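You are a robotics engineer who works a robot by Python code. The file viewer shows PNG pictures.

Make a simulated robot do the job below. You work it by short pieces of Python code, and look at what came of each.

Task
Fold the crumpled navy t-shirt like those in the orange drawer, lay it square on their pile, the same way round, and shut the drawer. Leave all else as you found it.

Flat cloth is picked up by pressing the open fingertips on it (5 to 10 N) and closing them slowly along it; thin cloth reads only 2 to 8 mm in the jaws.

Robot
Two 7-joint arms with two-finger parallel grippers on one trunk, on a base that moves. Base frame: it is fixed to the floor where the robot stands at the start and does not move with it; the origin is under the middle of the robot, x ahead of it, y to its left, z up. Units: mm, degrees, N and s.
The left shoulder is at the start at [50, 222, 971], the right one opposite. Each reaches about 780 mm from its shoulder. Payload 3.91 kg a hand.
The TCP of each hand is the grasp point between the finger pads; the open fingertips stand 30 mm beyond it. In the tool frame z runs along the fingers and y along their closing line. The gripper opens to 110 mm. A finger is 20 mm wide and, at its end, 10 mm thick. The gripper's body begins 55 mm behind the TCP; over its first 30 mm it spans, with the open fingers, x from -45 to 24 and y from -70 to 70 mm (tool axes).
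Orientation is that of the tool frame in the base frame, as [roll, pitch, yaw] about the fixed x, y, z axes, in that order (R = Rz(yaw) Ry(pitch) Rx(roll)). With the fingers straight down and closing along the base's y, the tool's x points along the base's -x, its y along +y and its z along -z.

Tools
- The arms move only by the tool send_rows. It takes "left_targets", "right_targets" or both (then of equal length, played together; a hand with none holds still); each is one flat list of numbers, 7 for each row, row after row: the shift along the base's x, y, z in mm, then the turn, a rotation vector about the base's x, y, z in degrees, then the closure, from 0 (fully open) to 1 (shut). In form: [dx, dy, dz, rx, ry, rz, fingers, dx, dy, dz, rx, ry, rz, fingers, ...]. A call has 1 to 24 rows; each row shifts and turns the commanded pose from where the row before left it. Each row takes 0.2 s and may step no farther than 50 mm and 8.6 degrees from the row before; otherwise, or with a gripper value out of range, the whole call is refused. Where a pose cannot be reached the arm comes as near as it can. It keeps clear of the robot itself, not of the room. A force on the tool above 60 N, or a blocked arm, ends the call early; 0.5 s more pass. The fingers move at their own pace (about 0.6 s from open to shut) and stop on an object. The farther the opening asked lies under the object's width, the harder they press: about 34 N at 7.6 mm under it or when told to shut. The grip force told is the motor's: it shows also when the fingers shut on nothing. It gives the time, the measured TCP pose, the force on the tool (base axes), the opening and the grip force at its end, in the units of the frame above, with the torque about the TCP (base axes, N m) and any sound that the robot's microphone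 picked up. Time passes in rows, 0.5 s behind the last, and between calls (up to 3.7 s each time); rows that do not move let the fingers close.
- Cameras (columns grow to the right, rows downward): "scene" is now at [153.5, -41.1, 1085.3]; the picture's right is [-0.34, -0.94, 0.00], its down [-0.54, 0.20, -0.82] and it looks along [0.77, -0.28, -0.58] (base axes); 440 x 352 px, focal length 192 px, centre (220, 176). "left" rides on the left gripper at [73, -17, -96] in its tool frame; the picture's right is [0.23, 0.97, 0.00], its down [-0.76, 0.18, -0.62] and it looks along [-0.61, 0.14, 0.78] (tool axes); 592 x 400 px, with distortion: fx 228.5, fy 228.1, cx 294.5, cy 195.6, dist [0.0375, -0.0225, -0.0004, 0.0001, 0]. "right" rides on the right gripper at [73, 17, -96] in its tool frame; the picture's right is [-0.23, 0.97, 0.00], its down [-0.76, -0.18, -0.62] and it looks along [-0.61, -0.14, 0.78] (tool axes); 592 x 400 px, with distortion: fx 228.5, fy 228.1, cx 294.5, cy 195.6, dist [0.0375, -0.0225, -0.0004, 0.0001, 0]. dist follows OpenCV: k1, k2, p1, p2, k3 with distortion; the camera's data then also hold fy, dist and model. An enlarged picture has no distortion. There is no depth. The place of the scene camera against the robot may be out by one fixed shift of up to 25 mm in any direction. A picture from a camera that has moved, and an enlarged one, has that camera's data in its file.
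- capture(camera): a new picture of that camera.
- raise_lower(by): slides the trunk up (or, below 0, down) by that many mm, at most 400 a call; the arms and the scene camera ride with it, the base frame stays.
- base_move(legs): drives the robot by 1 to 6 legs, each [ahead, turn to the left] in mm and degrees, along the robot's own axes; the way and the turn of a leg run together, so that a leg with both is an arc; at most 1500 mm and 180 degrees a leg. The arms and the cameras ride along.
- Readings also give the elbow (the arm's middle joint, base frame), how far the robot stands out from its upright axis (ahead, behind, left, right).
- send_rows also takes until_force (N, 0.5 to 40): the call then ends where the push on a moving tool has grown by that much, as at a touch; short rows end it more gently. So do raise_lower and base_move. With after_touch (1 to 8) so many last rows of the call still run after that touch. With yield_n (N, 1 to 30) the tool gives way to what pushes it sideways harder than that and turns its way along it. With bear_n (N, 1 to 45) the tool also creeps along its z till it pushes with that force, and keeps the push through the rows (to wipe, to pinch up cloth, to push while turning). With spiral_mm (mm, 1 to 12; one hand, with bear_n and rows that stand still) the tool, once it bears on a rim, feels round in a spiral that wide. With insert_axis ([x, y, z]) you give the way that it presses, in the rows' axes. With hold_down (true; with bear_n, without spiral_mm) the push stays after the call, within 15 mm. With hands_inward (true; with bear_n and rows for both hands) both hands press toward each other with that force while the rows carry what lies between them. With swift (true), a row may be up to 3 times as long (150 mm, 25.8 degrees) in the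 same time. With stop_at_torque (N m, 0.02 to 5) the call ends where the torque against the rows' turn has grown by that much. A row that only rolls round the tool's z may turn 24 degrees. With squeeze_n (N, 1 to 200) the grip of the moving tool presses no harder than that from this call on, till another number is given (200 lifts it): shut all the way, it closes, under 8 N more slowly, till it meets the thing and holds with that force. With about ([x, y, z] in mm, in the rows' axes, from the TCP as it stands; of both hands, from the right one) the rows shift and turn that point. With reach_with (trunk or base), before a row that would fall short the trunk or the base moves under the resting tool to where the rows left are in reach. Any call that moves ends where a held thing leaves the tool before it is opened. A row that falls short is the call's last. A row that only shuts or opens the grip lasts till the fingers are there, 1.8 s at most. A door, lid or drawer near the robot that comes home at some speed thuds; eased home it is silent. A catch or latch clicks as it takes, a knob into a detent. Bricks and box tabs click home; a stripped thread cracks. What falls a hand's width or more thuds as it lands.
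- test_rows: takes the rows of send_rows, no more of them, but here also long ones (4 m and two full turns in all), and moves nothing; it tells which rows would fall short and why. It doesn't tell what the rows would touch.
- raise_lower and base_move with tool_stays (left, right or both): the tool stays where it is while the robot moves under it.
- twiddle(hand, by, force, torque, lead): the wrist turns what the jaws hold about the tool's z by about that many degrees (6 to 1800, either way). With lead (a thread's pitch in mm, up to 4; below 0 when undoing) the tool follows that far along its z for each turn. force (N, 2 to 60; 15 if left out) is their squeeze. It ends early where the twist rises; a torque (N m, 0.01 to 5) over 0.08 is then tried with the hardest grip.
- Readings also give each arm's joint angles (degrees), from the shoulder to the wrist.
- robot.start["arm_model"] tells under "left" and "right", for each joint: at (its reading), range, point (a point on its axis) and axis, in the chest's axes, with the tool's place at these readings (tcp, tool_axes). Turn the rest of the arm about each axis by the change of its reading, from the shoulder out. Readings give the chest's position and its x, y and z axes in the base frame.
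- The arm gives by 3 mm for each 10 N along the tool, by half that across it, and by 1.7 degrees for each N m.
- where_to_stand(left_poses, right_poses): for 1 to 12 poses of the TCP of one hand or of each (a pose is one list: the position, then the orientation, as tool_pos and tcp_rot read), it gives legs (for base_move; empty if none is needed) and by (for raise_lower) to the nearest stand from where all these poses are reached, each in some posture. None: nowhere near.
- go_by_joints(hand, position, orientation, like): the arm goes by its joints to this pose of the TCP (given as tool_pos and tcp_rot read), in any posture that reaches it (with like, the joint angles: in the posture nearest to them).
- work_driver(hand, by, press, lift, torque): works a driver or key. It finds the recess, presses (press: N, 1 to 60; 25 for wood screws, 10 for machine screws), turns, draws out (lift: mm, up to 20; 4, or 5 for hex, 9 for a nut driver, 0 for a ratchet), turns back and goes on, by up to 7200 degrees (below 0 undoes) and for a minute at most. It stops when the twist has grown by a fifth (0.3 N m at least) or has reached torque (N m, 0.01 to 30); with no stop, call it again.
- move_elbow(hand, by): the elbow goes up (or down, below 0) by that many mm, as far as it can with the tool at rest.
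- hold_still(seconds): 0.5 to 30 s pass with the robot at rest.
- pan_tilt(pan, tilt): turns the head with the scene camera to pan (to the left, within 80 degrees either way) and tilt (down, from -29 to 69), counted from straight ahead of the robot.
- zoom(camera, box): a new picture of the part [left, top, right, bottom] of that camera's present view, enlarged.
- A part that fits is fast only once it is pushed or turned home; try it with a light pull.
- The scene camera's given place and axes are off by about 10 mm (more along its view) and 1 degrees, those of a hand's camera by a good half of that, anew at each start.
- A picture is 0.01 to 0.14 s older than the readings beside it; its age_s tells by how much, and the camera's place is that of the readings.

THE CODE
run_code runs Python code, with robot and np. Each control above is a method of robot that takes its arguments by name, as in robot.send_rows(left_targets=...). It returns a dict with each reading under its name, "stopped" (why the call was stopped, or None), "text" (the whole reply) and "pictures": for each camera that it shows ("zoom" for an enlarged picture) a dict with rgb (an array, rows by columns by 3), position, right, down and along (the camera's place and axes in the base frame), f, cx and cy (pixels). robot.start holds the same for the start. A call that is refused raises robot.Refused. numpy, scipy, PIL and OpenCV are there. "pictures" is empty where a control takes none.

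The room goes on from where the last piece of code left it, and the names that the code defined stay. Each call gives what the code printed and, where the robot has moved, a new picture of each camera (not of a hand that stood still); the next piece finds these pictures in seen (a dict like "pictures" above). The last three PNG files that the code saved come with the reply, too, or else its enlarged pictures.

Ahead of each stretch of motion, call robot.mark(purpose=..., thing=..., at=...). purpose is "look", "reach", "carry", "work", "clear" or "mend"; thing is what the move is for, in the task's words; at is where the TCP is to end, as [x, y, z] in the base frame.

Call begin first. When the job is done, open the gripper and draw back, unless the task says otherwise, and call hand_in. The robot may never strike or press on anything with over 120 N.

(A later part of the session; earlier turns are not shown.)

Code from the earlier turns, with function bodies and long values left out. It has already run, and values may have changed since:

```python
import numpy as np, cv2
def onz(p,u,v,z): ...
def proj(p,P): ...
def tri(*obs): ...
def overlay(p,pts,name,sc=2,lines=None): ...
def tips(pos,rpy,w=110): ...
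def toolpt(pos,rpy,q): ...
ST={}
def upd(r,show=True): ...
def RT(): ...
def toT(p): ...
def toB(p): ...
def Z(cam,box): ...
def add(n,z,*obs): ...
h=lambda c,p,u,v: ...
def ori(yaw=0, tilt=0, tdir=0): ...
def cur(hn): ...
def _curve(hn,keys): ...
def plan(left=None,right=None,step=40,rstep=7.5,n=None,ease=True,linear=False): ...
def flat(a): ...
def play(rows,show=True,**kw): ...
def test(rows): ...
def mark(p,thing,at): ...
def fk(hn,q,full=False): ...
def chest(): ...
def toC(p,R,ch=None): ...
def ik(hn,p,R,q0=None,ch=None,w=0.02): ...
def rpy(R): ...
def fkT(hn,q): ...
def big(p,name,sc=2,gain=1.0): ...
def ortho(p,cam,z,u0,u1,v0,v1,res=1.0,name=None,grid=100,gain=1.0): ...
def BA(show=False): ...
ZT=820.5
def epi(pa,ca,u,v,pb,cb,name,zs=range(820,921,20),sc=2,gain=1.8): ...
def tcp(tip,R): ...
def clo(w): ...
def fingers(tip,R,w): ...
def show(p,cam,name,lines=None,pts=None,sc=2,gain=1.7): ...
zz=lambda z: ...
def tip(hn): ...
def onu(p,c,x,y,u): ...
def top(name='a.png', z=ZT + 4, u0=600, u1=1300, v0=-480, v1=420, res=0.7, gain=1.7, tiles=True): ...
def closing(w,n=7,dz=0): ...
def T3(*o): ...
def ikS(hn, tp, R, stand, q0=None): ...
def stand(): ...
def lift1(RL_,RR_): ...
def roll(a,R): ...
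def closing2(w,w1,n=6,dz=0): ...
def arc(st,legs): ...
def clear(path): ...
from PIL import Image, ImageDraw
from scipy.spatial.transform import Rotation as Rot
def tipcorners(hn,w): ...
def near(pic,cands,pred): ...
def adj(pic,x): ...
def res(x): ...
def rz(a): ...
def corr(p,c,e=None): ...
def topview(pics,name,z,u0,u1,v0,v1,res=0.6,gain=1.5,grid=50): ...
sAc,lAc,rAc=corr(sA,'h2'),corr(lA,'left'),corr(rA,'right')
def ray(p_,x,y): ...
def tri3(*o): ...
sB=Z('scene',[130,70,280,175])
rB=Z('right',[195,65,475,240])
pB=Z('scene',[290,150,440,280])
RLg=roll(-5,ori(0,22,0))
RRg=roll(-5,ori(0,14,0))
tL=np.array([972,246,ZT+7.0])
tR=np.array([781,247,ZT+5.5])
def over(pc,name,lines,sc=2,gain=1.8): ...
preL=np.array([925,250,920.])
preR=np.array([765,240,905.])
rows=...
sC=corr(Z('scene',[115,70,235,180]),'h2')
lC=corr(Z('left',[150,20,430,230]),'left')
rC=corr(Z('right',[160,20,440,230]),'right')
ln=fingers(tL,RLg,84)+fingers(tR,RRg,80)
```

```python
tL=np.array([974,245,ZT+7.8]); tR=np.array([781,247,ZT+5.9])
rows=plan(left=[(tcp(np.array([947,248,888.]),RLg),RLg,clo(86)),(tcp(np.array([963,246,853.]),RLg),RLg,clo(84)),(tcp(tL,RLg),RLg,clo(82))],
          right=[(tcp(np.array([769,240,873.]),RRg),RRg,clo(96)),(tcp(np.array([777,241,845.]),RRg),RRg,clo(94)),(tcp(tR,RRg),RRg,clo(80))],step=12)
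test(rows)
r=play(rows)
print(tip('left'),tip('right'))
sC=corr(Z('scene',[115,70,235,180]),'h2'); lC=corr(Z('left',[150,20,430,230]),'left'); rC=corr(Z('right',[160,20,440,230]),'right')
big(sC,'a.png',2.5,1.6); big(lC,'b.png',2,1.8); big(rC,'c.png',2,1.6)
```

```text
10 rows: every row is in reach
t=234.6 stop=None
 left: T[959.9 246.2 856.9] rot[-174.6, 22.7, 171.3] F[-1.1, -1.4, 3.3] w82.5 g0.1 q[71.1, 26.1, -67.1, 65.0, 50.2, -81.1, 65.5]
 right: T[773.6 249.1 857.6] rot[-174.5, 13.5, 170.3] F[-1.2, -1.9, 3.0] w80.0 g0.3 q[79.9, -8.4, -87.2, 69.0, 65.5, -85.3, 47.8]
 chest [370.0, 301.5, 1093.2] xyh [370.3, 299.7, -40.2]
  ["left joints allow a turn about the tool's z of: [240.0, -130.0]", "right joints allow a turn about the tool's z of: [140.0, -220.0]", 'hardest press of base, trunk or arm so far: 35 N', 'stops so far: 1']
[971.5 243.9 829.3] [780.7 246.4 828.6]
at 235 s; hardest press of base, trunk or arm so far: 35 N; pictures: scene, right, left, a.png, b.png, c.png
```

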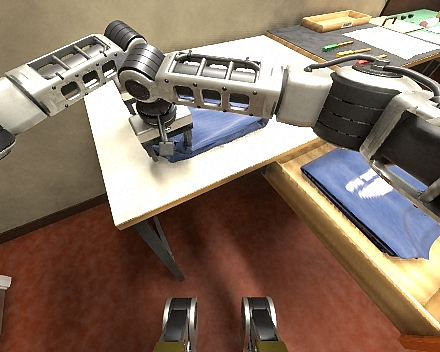

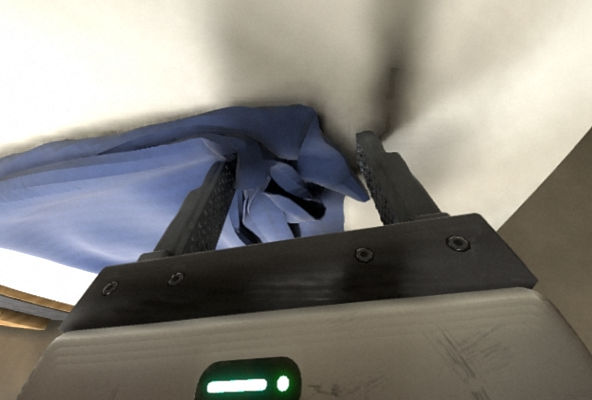

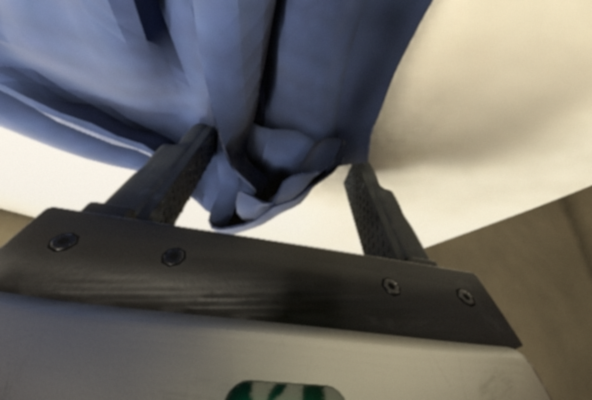

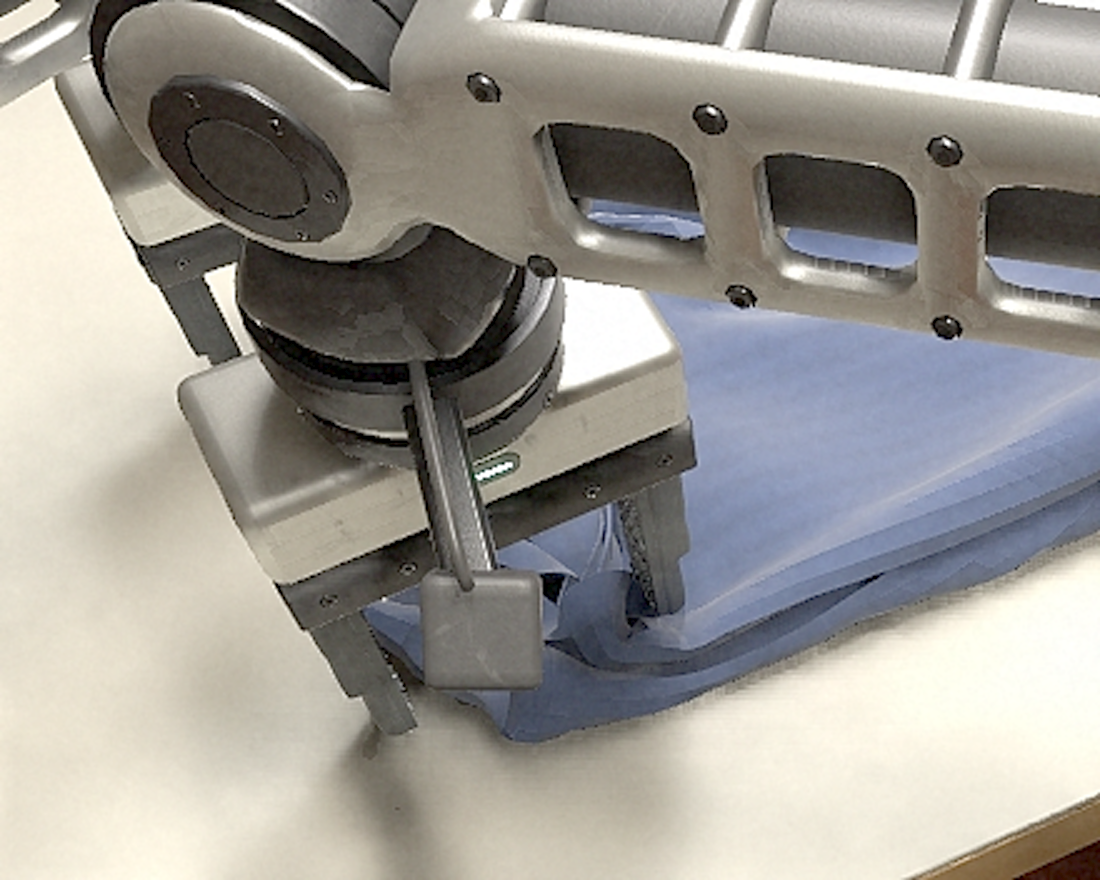

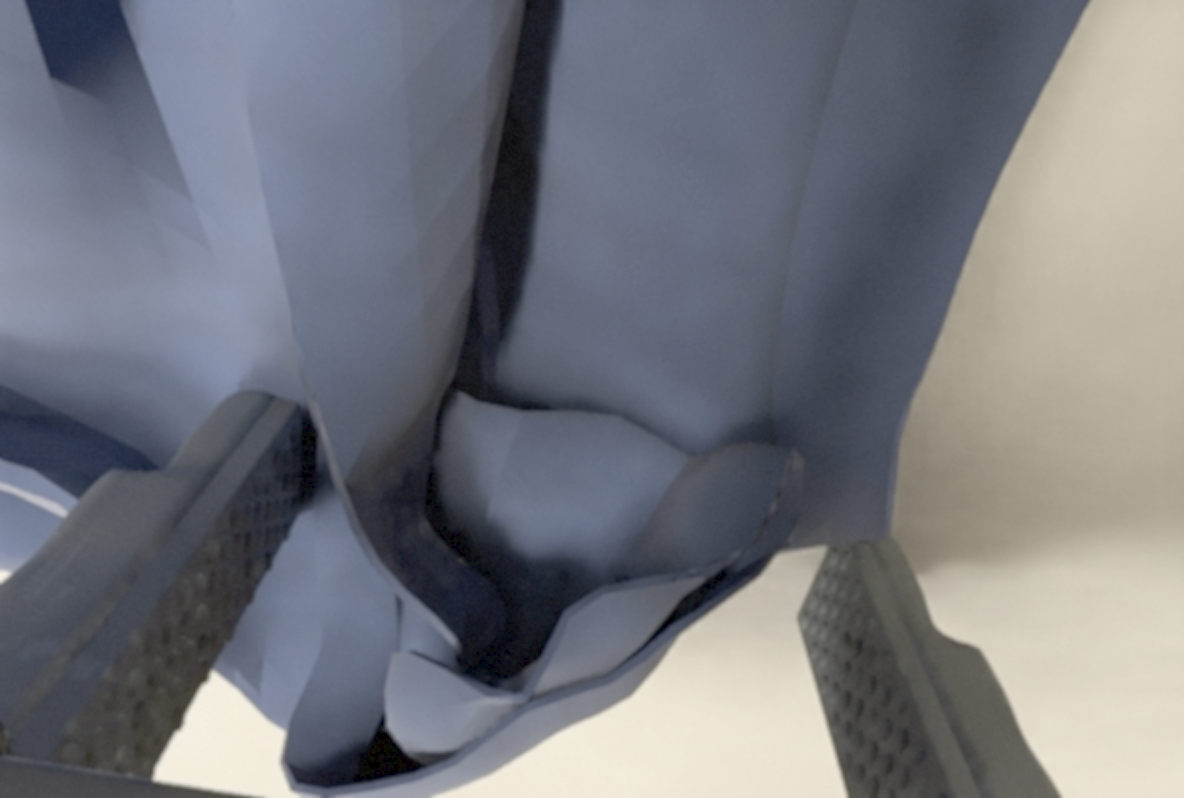

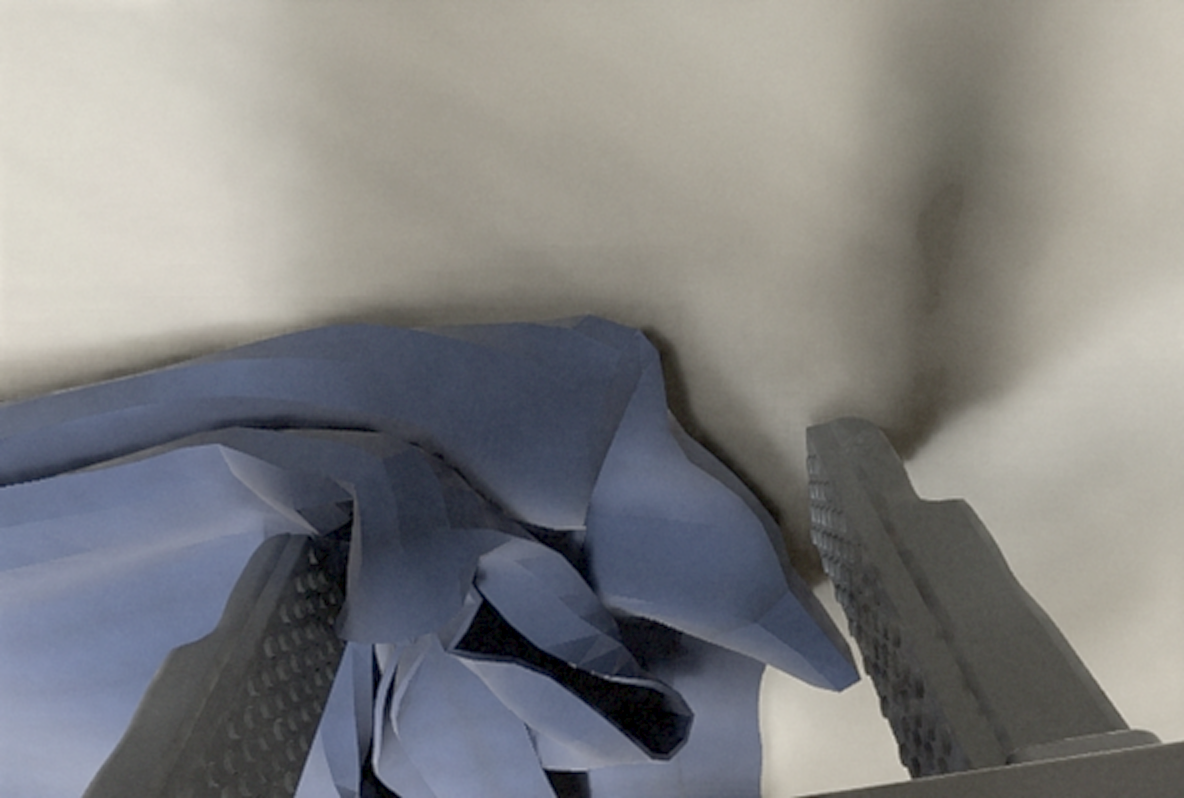

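```python
def pinchrows(t0,Rbase,ws,a0=5,dz=-1.0):
    out=[]; Rp=roll(-a0,Rbase); pp=tcp(t0,Rp)
    for w_ in ws:
        a_=min(11,max(a0,np.degrees(np.arcsin(8/(w_+10)))))
        Rn=roll(-a_,Rbase); pn=tcp(t0+[0,0,dz],Rn)
        out.append(np.r_[pn-pp,np.degrees((Rn*Rp.inv()).as_rotvec()),clo(w_)]); pp,Rp=pn,Rn
    return np.array(out)
ws=[76,69,62,55,48,41,34,28,22]
rows={'left':pinchrows(tL,ori(0,22,0),ws),'right':pinchrows(tR,ori(0,14,0),ws)}
print(np.round(rows['left'],2))
mark('work','navy t-shirt',tcp(tR,RRg))
r=play(rows,squeeze_n=12)
print(tip('left'),tip('right'))
sC=corr(Z('scene',[125,100,205,180]),'h2'); lC=corr(Z('left',[180,40,400,230]),'left'); rC=corr(Z('right',[190,40,410,230]),'right')
big(sC,'a.png',2.5,1.6); big(lC,'b.png',2,1.8); big(rC,'c.png',2,1.6)
```

```text
[[ 0.   0.2 -1.  -0.3 -0.   0.   0.3]
 [ 0.   0.2 -0.  -0.5  0.   0.   0.4]
 [ 0.   0.3 -0.  -0.6  0.   0.   0.4]
 [ 0.   0.3 -0.  -0.7 -0.   0.   0.5]
 [ 0.   0.4 -0.1 -0.9 -0.   0.   0.6]
 [ 0.   0.5 -0.1 -1.1  0.   0.   0.6]
 [ 0.   0.7 -0.1 -1.4 -0.   0.   0.7]
 [ 0.   0.2 -0.1 -0.5 -0.   0.   0.8]
 [ 0.   0.   0.   0.   0.   0.   0.8]]
t=240.9 stop=stopped in row 9 (left hand): the held thing left the tool; the commanded pose is now the measured one
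 left: T[959.7 246.6 858.3] rot[-167.5, 23.5, 173.8] F[-1.0, -1.4, 5.7] w21.4 g3.7 q[69.2, 30.1, -66.1, 70.2, 51.4, -75.5, 68.1]
 right: T[773.4 251.7 858.2] rot[-167.8, 14.6, 172.2] F[-0.9, -0.7, 2.7] w22.5 g3.3 q[81.6, -11.2, -90.9, 68.4, 63.1, -87.2, 49.8]
 chest [370.0, 301.6, 1094.4] xyh [370.3, 299.7, -40.2]
  ["left joints allow a turn about the tool's z of: [250.0, -130.0]", "right joints allow a turn about the tool's z of: [140.0, -220.0]", 'hardest press of base, trunk or arm so far: 35 N', 'stops so far: 1', 'stopped in row 9 (left hand): the held thing left the tool; the commanded pose is now the measured one']
[971.9 241.1 831.4] [781.2 245.8 829.8]
at 241 s; hardest press of base, trunk or arm so far: 35 N; pictures: scene, right, left, a.png, b.png, c.png
```

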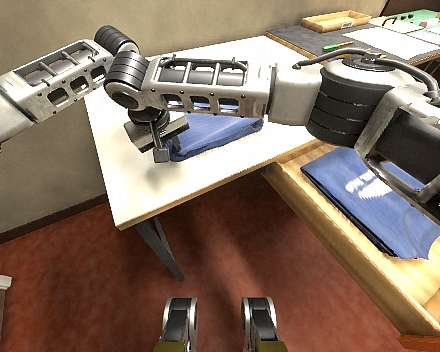

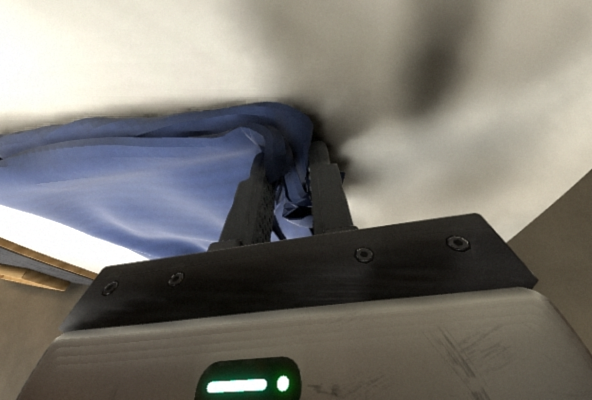

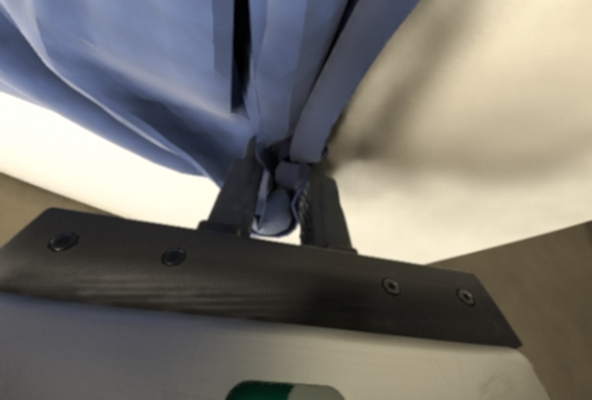

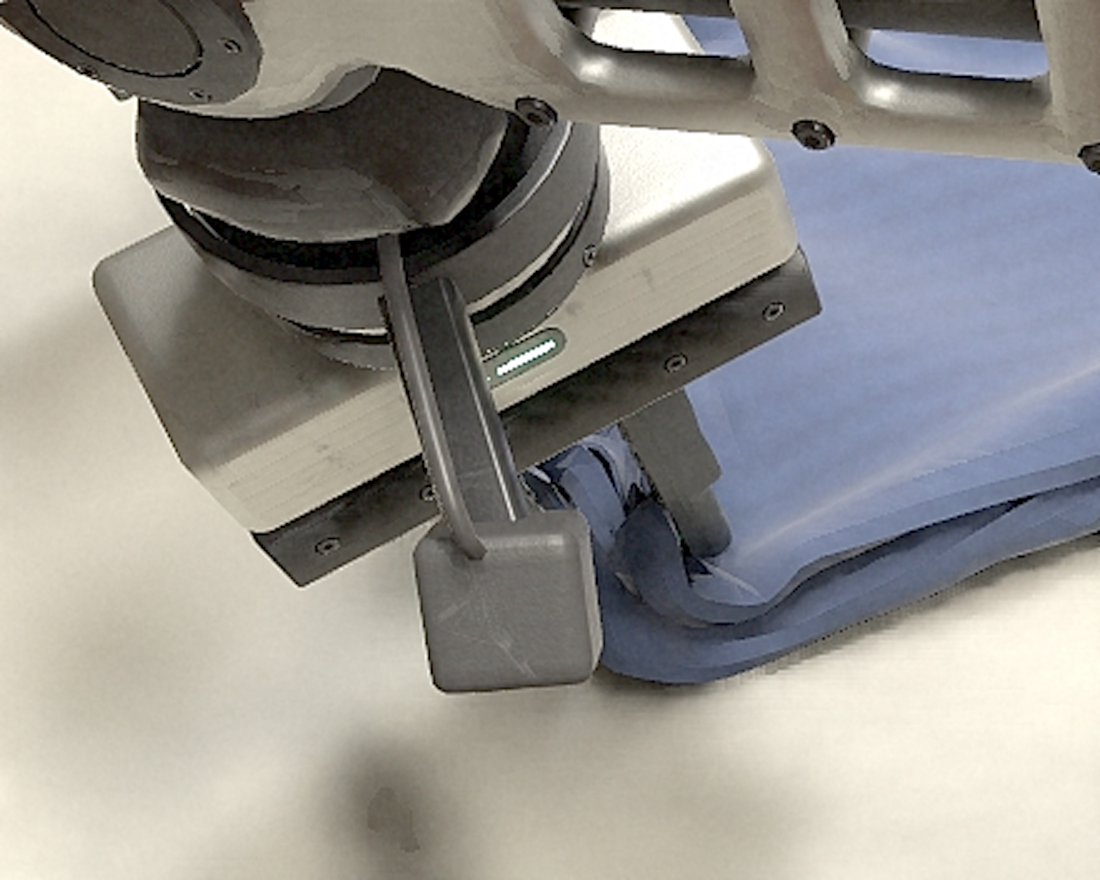

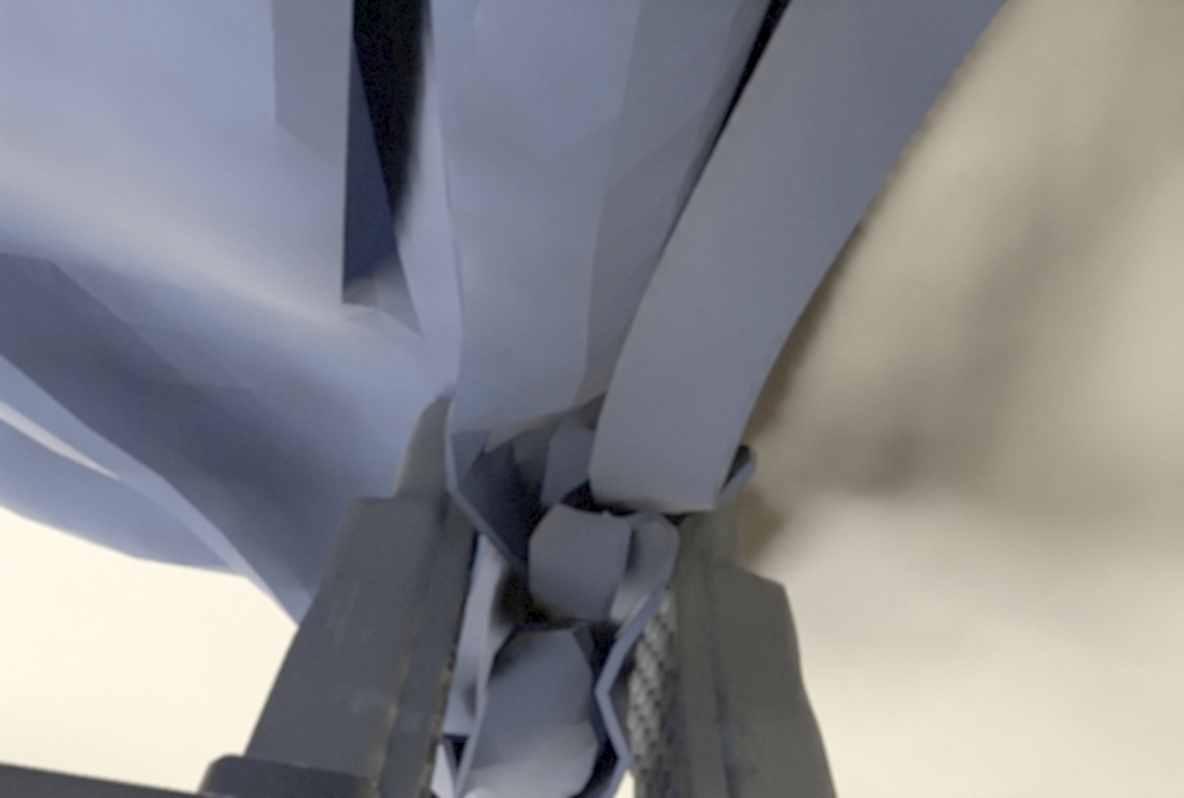

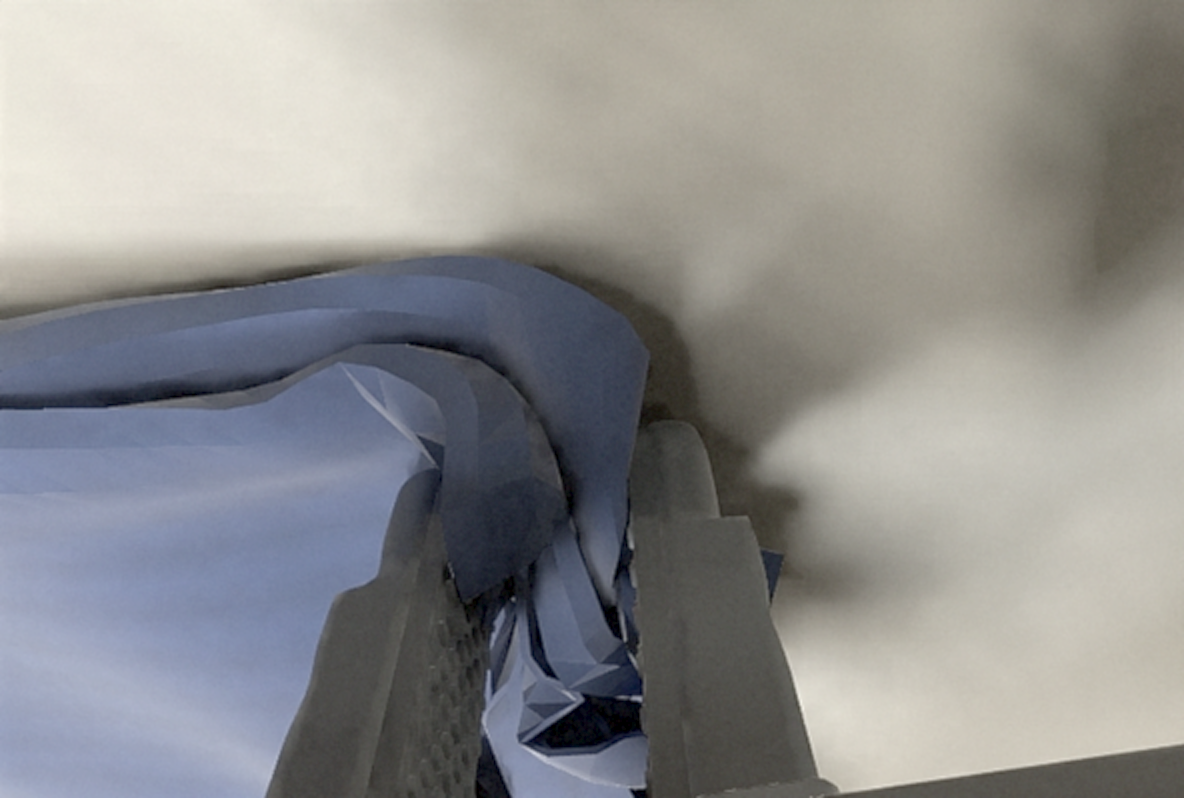

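```python
rows={h:np.array([[0,0,-0.5,0,0,0,clo(15)],[0,0,0,0,0,0,1.0]]) for h in ('left','right')}
r=play(rows,squeeze_n=12)
print(tip('left'),tip('right'))
lC=corr(Z('left',[180,40,400,230]),'left'); rC=corr(Z('right',[190,40,410,230]),'right')
big(lC,'b.png',2,1.8); big(rC,'c.png',2,1.6)
```

```text
t=243.2 stop=None
 left: T[959.7 246.8 859.5] rot[-167.3, 23.5, 173.7] F[-0.2, -2.1, 6.4] w13.0 g9.8 q[69.1, 30.2, -65.9, 70.3, 51.4, -75.4, 67.9]
 right: T[773.4 252.3 858.7] rot[-167.5, 14.7, 172.5] F[-0.7, -0.3, 4.7] w15.1 g9.8 q[81.6, -11.4, -90.9, 68.3, 62.9, -87.3, 49.6]
 chest [369.8, 301.7, 1094.5] xyh [370.3, 299.7, -40.2]
  ["left joints allow a turn about the tool's z of: [250.0, -130.0]", "right joints allow a turn about the tool's z of: [140.0, -220.0]", 'hardest press of base, trunk or arm so far: 35 N', 'stops so far: 1']
[971.9 241.2 832.7] [781.3 246.3 830.4]
at 243 s; hardest press of base, trunk or arm so far: 35 N; pictures: scene, right, left, b.png, c.png
```

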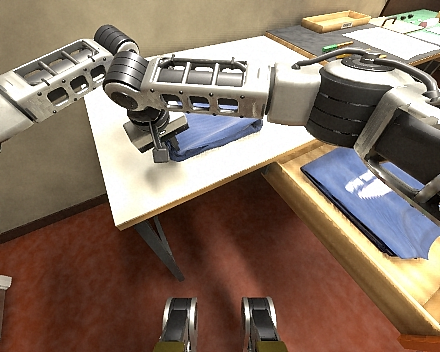

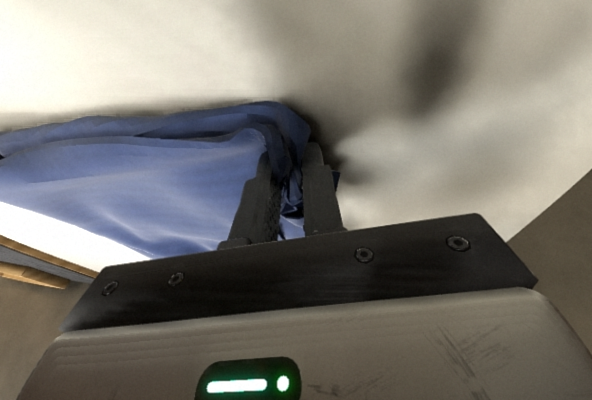

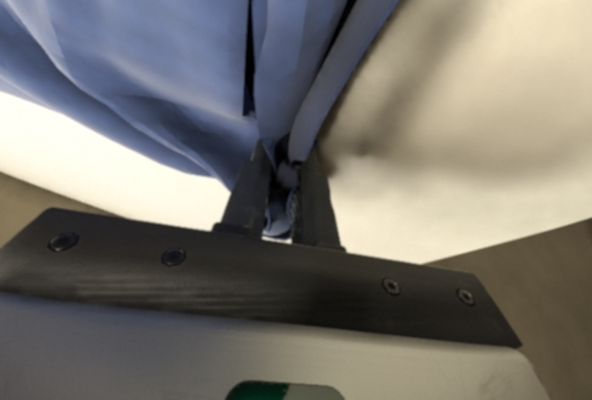

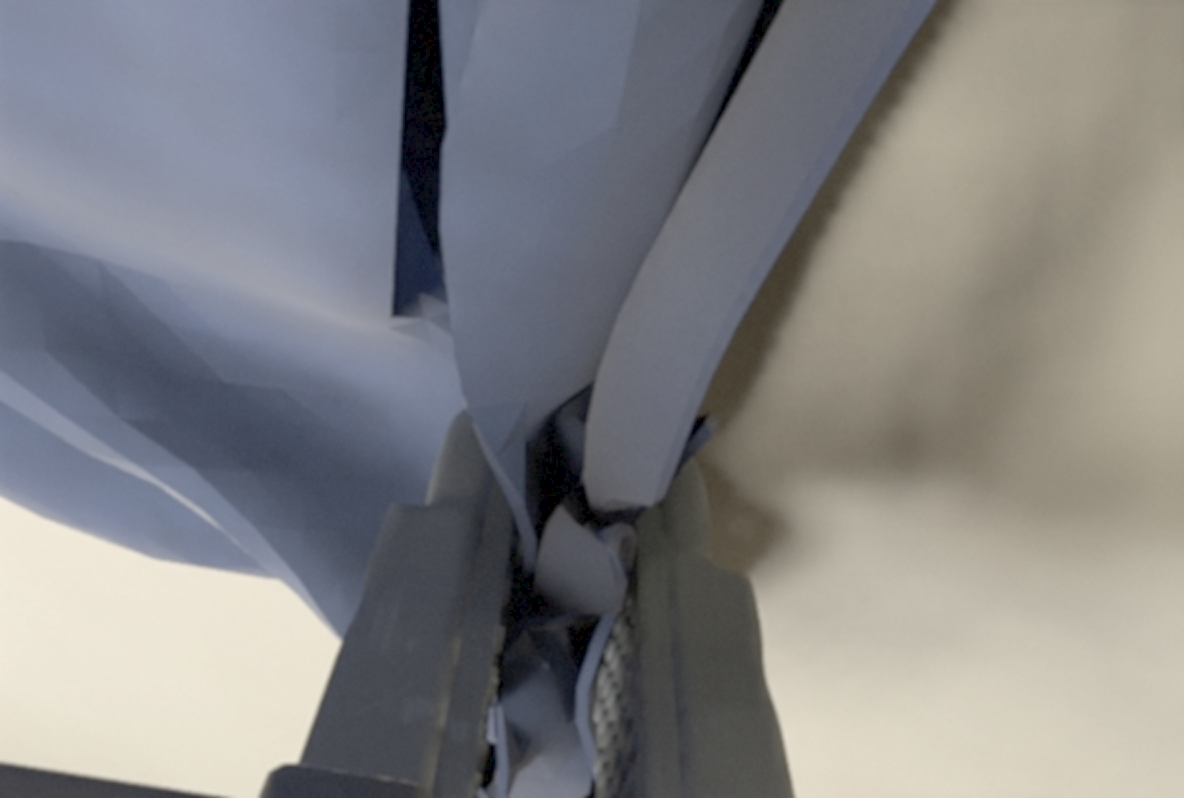

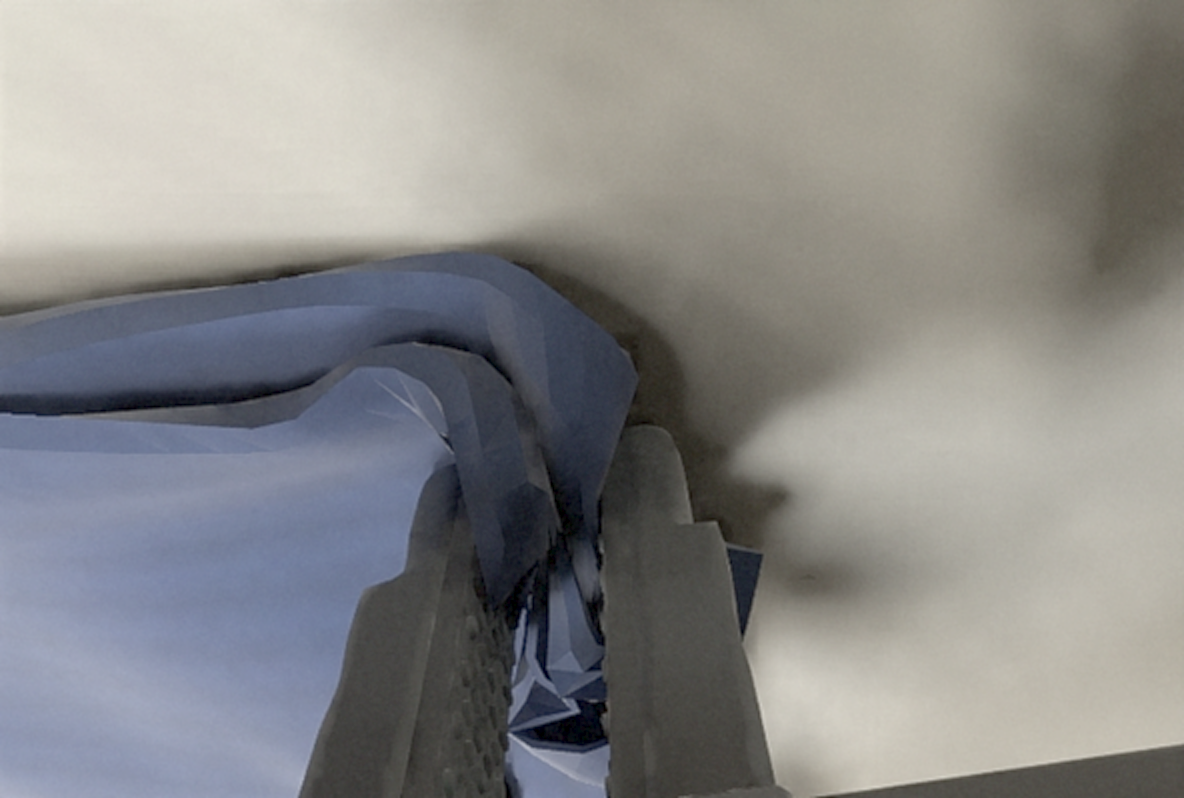

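```python
mark('carry','navy t-shirt',[360,-160,750])
r=robot.raise_lower(by=95); upd(r)
print(tip('left'),tip('right'))
sC=corr(Z('scene',[125,100,285,215]),'h2'); big(sC,'a.png',2.5,1.6)
```

```text
t=245.0 stop=None
 left: T[960.2 247.4 950.5] rot[-167.9, 23.2, 173.5] F[-1.7, -0.6, -0.6] w10.1 g12.8 q[69.0, 30.0, -66.2, 69.9, 51.4, -75.5, 67.8]
 right: T[774.2 251.9 950.6] rot[-168.0, 14.6, 172.0] F[0.4, -1.4, -1.7] w11.8 g10.1 q[81.0, -11.3, -90.6, 68.2, 62.6, -87.1, 49.8]
 chest [370.8, 301.1, 1190.1] xyh [370.3, 299.7, -40.2]
  ['hardest press of base, trunk or arm so far: 35 N', 'stops so far: 1']
[972.3 242.1 923.5] [782.  246.1 922.2]
at 245 s; hardest press of base, trunk or arm so far: 35 N; pictures: scene, right, left, a.png
```

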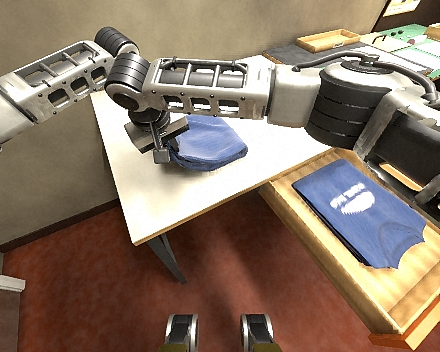

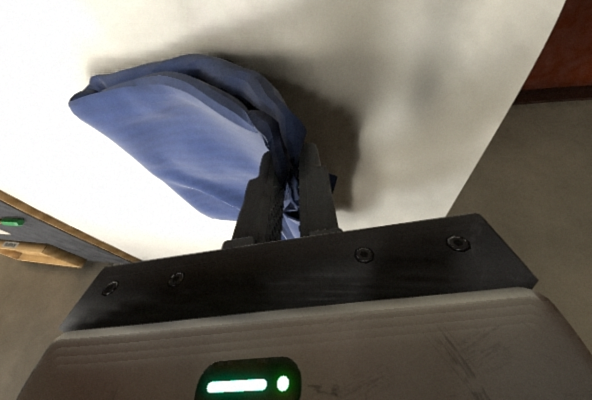

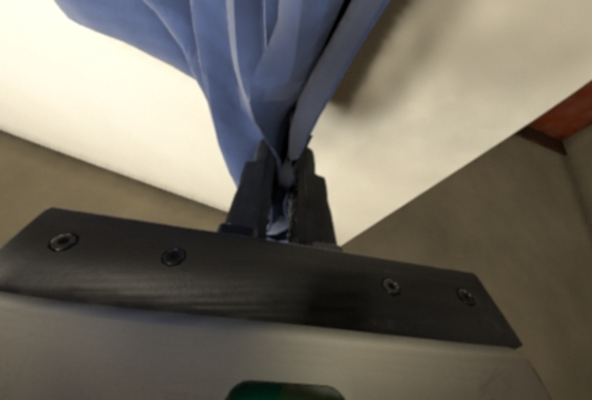

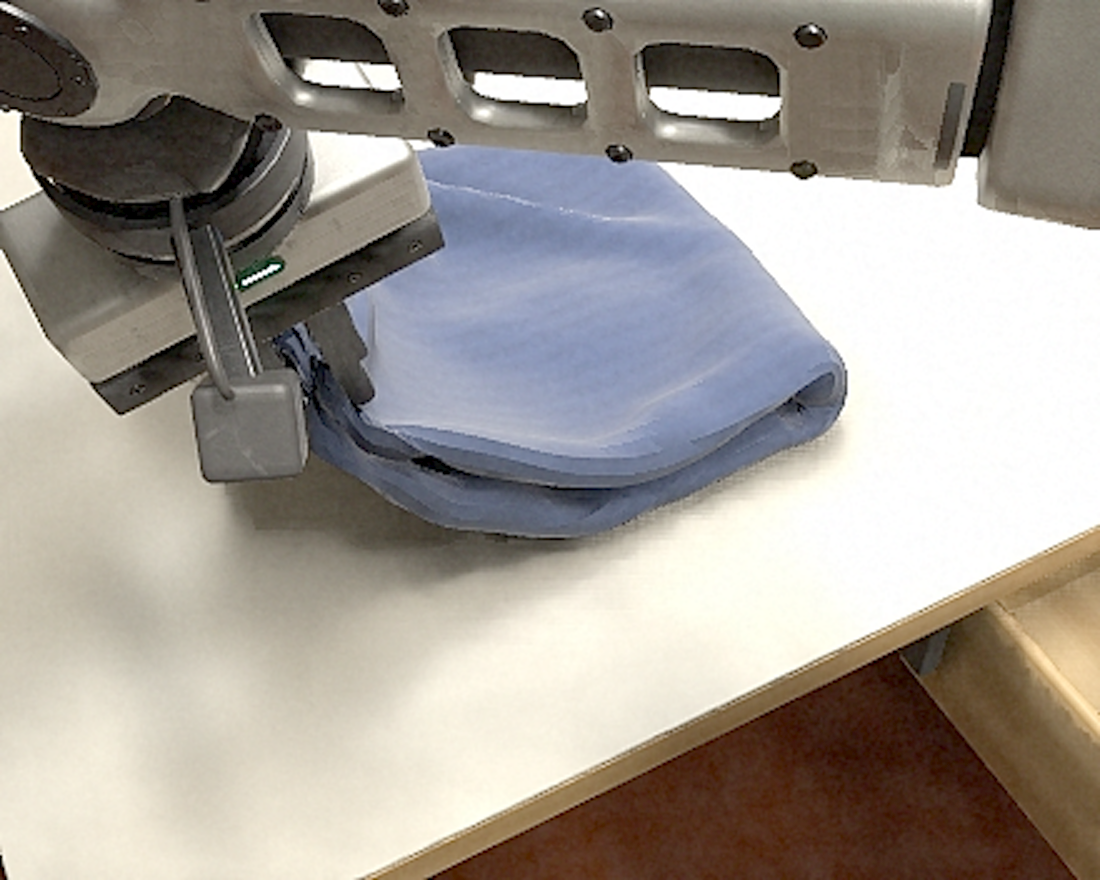

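```python
def pair(mid,yaw,z,a,sep=192,tl_=22,tr_=14,dzl=0):
    Rz_=Rot.from_euler('z',yaw,degrees=True); e_=Rz_.apply([1,0,0]); m=np.array([mid[0],mid[1],z],float)
    RL_=Rz_*roll(a,ori(0,tl_,0)); RR_=Rz_*roll(a,ori(0,tr_,0))
    return (tcp(m+e_*sep/2+[0,0,dzl],RL_),RL_,1.0),(tcp(m-e_*sep/2,RR_),RR_,1.0)
def inrobot(ahead,left,st=None):
    u,v,h=(st if st is not None else stand())[:3]; h=np.radians(h)
    return np.array([u+ahead*np.cos(h)-left*np.sin(h),v+ahead*np.sin(h)+left*np.cos(h)])
m1=inrobot(485,90); print(m1)
wps=[pair((865,222),-3,1000,-9),pair((825,208),-14,1085,-3),pair(m1,-28,1140,3)]
rows=plan(left=[w_[0] for w_ in wps],right=[w_[1] for w_ in wps],step=22,rstep=4)
test(rows)
r=play(rows)
print(tip('left'),tip('right'))
```

```text
[773.1 211. ]
14 rows: every row is in reach
t=248.8 stop=None
 left: T[ 846.5  170.2 1168.3] rot[176.7, 22.4, 139.7] F[-0.7, -0.4, 0.1] w9.7 g11.9 q[93.4, 15.7, -64.0, 73.3, 63.8, -105.8, 49.9]
 right: T[ 681.7  258.1 1169.9] rot[177.1, 13.6, 140.4] F[-0.1, -1.0, -2.4] w10.9 g12.3 q[106.7, -0.2, -75.9, 88.7, 92.9, -101.1, 89.1]
 chest [370.6, 301.2, 1189.9] xyh [370.3, 299.7, -40.2]
  ["left joints allow a turn about the tool's z of: [220.0, -130.0]", "right joints allow a turn about the tool's z of: [80.0, -190.0]", 'hardest press of base, trunk or arm so far: 35 N', 'stops so far: 1']
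[ 857.3  166.1 1140.6] [ 688.7  256.1 1140.8]
at 249 s; hardest press of base, trunk or arm so far: 35 N; pictures: scene, right, left
```

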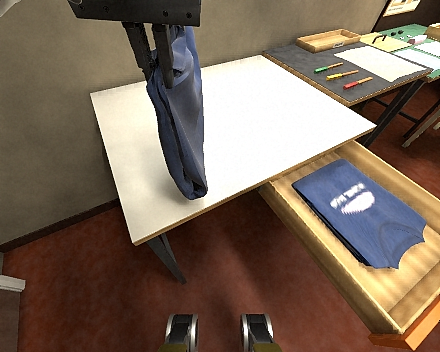

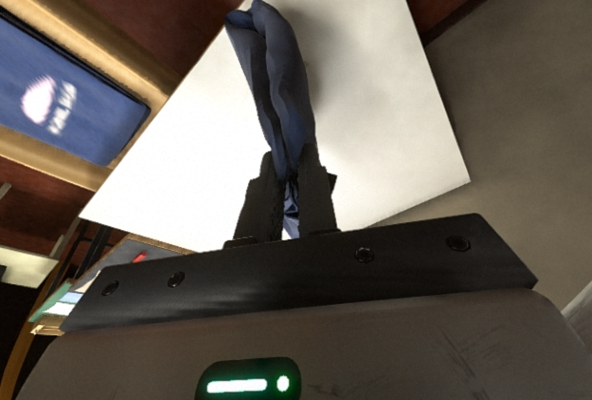

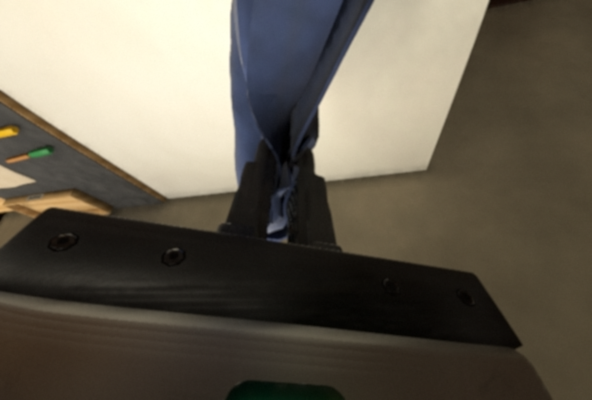

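```python
sC=corr(Z('scene',[120,20,250,210]),'h2'); rC=corr(Z('right',[200,0,350,190]),'right'); lC=corr(Z('left',[200,0,400,220]),'left')
big(sC,'a.png',2.5,2.0); big(rC,'b.png',2,2.2); big(lC,'c.png',2,2.0)
```

```text
at 250 s; hardest press of base, trunk or arm so far: 35 N; pictures: a.png, b.png, c.png
```

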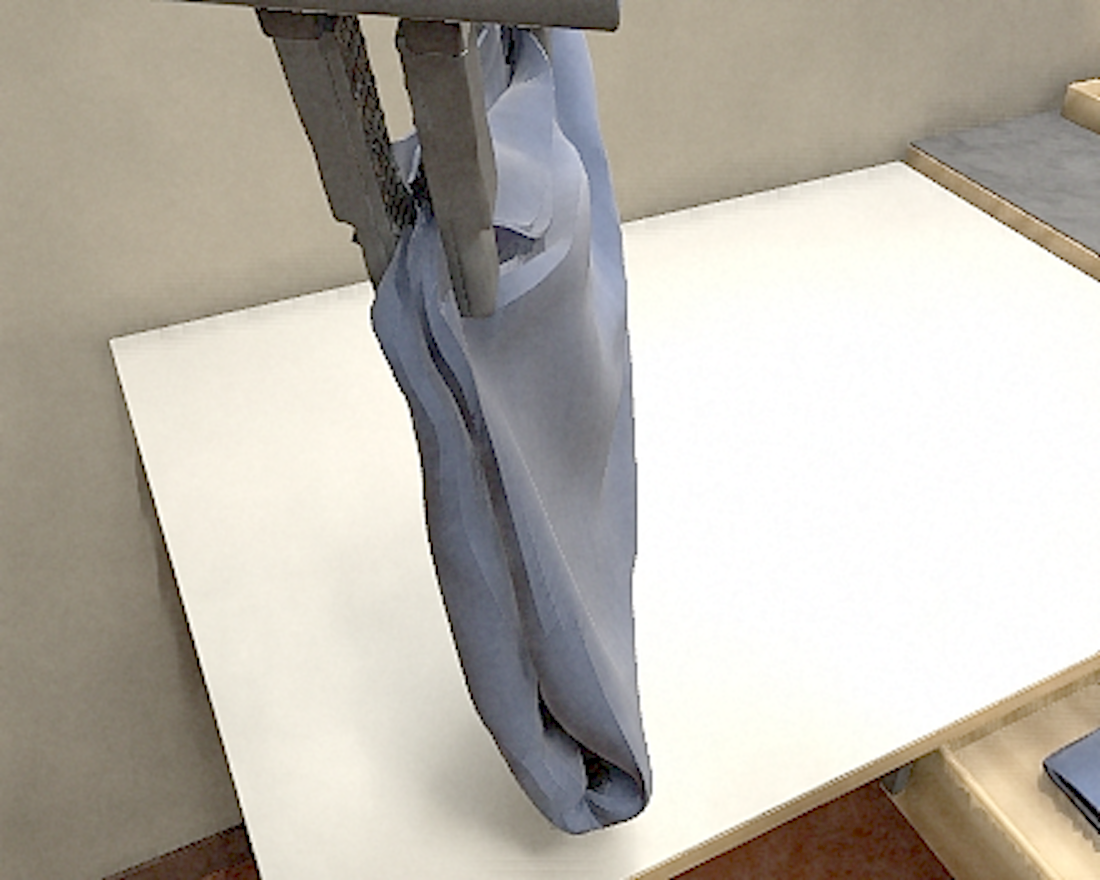

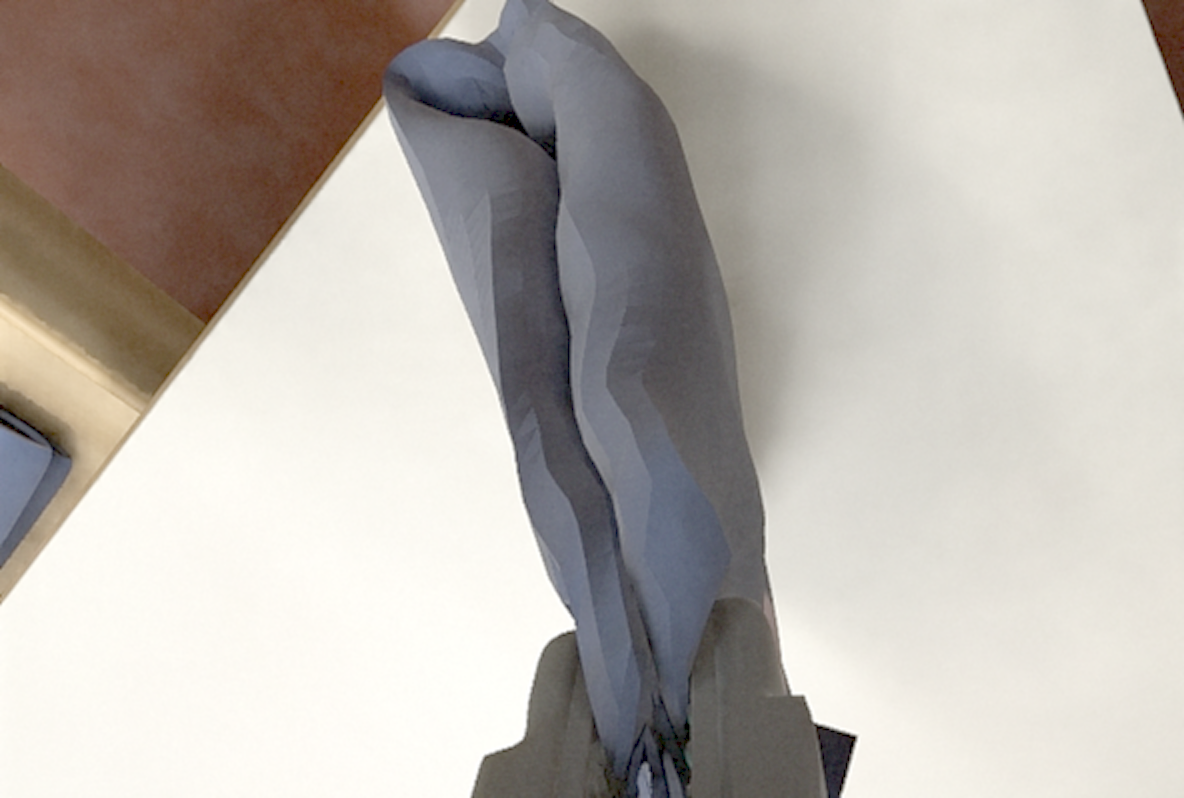

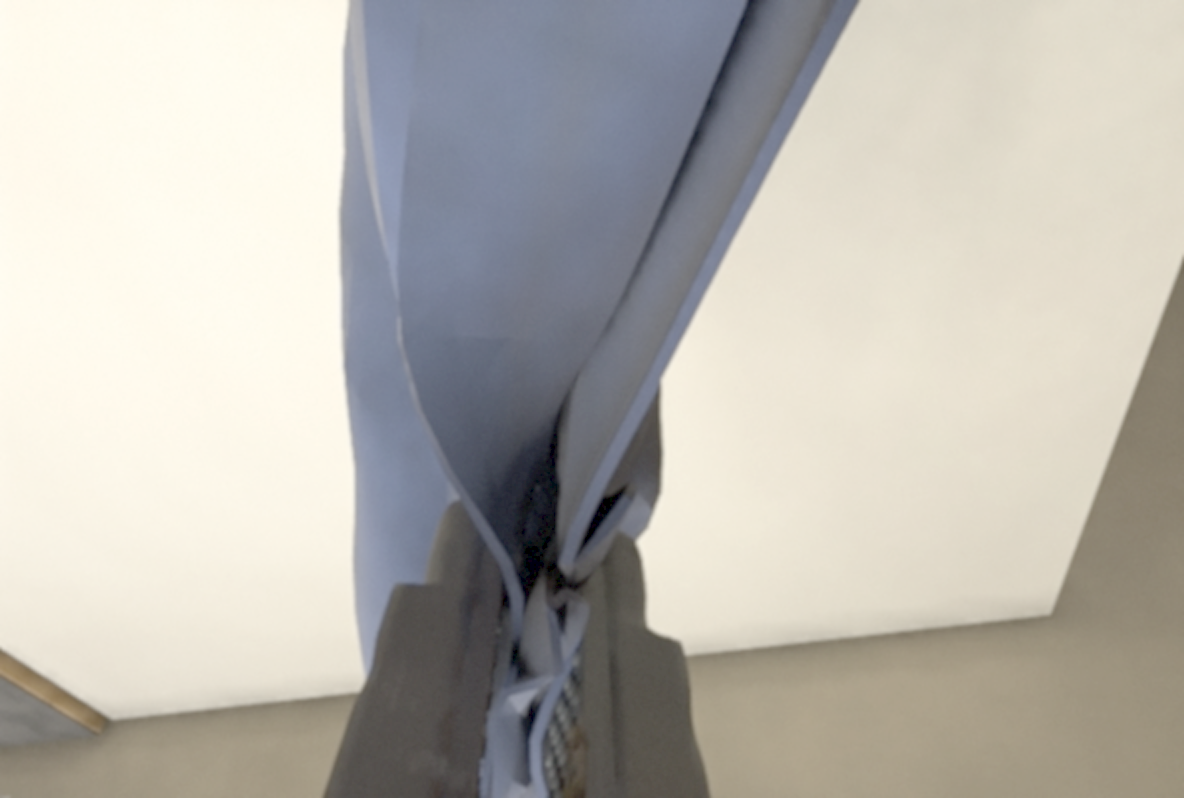

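```python
print(tri3((sC,590,792,2.5),(rC,505,120,2)),tri3((sC,646,790,2.5),(rC,388,80,2)),tri3((sC,575,832,2.5),(rC,520,0,2)))
for S in [(362,218,-89,1080),(362,218,-85,1080),(370,215,-87,1060),(362,218,-81,1080)]:
    print(S); ql=np.array(ST['left_joint angles']); qr=np.array(ST['right_joint angles'])
    for u,z,a_ in ((620,1010,25),(480,850,20),(360,730,10),(300,735,3)):
        L_,R_=pair((u,-257),-88.5,z,a_)
        ql,el=ikS('left',L_[0]+30*L_[1].as_matrix()[:,2],L_[1],S,ql); qr,er=ikS('right',R_[0]+30*R_[1].as_matrix()[:,2],R_[1],S,qr)
        print('  ',u,z,np.round(ql),el,np.round(qr),er)
```

```text
(array([672.7, 235.3, 879.2]), [3.7, 3.7]) (array([639.6, 221.3, 910.9]), [0.3, 0.3]) (array([656.8, 255.5, 873.3]), [0.6, 0.6])
(362, 218, -89, 1080)
   620 1010 [  94.   33.  -74.   84.   56. -110.   36.] 0.0 [101. -16. -77.  75.  83. -78.  95.] 0.0
   480 850 [  78.   16.  -80.   78.   48. -100.   54.] 0.0 [ 87.  10. -93. 107.  69. -71. 103.] 0.0
   360 730 [ 67.  -3. -83.  56.  43. -82.  60.] 0.0 [  79.   24. -107.  113.   56.  -67.   99.] 0.0
   300 735 [ 67. -10. -80.  48.  44. -76.  61.] 0.0 [  83.   30. -110.  118.   58.  -71.   96.] 0.0
(362, 218, -85, 1080)
   620 1010 [  95.   26.  -75.   79.   56. -108.   34.] 0.0 [100. -11. -76.  79.  81. -80.  98.] 0.0
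   480 850 [ 79.   9. -81.  73.  48. -98.  52.] 0.0 [ 85.  14. -91. 111.  67. -73. 105.] 0.0
   360 730 [ 68.  -9. -84.  49.  43. -79.  57.] 0.0 [  77.   29. -105.  117.   54.  -69.  101.] 0.0
   300 735 [ 68. -17. -81.  39.  45. -73.  57.] 0.0 [  81.   36. -108.  122.   56.  -73.   98.] 0.0
(370, 215, -87, 1060)
   620 1010 [  96.   28.  -74.   80.   57. -111.   35.] 0.0 [102. -12. -75.  78.  83. -81.  97.] 0.0
   480 850 [  81.   11.  -79.   76.   50. -101.   53.] 0.0 [ 87.  13. -89. 111.  70. -74. 104.] 0.0
   360 730 [ 70.  -6. -83.  55.  44. -83.  59.] 0.0 [  79.   29. -103.  119.   57.  -70.  100.] 0.0
   300 735 [ 70. -14. -80.  46.  45. -78.  60.] 0.0 [  83.   36. -107.  123.   59.  -74.   96.] 0.0
(362, 218, -81, 1080)
   620 1010 [  95.   20.  -76.   74.   56. -106.   32.] 0.0 [ 99.  -7. -75.  83.  79. -82. 101.] 0.0
   480 850 [ 80.   3. -82.  67.  48. -96.  49.] 0.0 [ 83.  19. -89. 114.  65. -76. 107.] 0.0
   360 730 [ 69. -17. -85.  40.  44. -76.  53.] 0.0 [  74.   34. -103.  120.   51.  -71.  103.] 0.0
   300 735 [ 71. -21. -90.  37.  53. -68.  57.] 8.7 [  78.   41. -106.  125.   53.  -75.   99.] 0.0
at 250 s; hardest press of base, trunk or arm so far: 35 N; pictures: none, as the robot has not moved
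```

```python
legs=[[122,-58.5],[47,0]]
w=arc(stand(),legs); print(w[-1],clear(w))
r=robot.base_move(legs=legs); upd(r)
print(stand(),tip('left'),tip('right'))
if r['stopped'] is None:
    r=robot.raise_lower(by=-100); upd(r)
    print(stand(),tip('left'),tip('right'))
sC=corr(Z('scene',[90,20,290,250]),'h2'); big(sC,'a.png',2.5,1.8)
```

```text
[368.5 221.1 -87.5] 20.734447149655068
t=253.8 stop=None
 left: T[ 490.8 -342.2 1167.6] rot[176.8, 22.4, 81.9] F[-2.8, 0.9, 0.1] w9.4 g11.2 q[93.3, 15.7, -63.9, 73.2, 63.7, -105.8, 49.8]
 right: T[ 476.4 -155.1 1169.7] rot[177.1, 13.8, 82.3] F[-0.7, -0.2, -1.2] w10.7 g11.3 q[106.7, -0.1, -75.9, 89.0, 92.7, -101.1, 89.5]
 chest [404.7, 145.8, 1189.8] xyh [402.9, 142.8, -97.8]
  ['hardest press of base, trunk or arm so far: 35 N', 'stops so far: 1']
[ 368.7  221.6  -86.8 1189.8] [ 493.1 -353.5 1139.9] [ 478.4 -162.2 1140.6]
t=256.0 stop=None
 left: T[ 490.4 -341.1 1068.9] rot[176.8, 22.4, 81.9] F[-1.4, 0.8, -0.6] w9.4 g12.1 q[93.5, 15.6, -63.8, 73.2, 63.8, -106.0, 49.8]
 right: T[ 476.6 -155.2 1070.9] rot[177.1, 13.9, 82.3] F[-1.3, 0.0, -1.6] w10.7 g12.0 q[107.0, -0.2, -75.9, 88.7, 93.0, -101.1, 89.3]
 chest [404.7, 146.2, 1088.9] xyh [402.9, 142.6, -97.8]
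  ['hardest press of base, trunk or arm so far: 35 N', 'stops so far: 1']
[ 368.6  222.   -86.8 1088.9] [ 492.7 -352.5 1041.2] [ 478.6 -162.3 1041.8]
at 256 s; hardest press of base, trunk or arm so far: 35 N; pictures: scene, right, left, a.png
```

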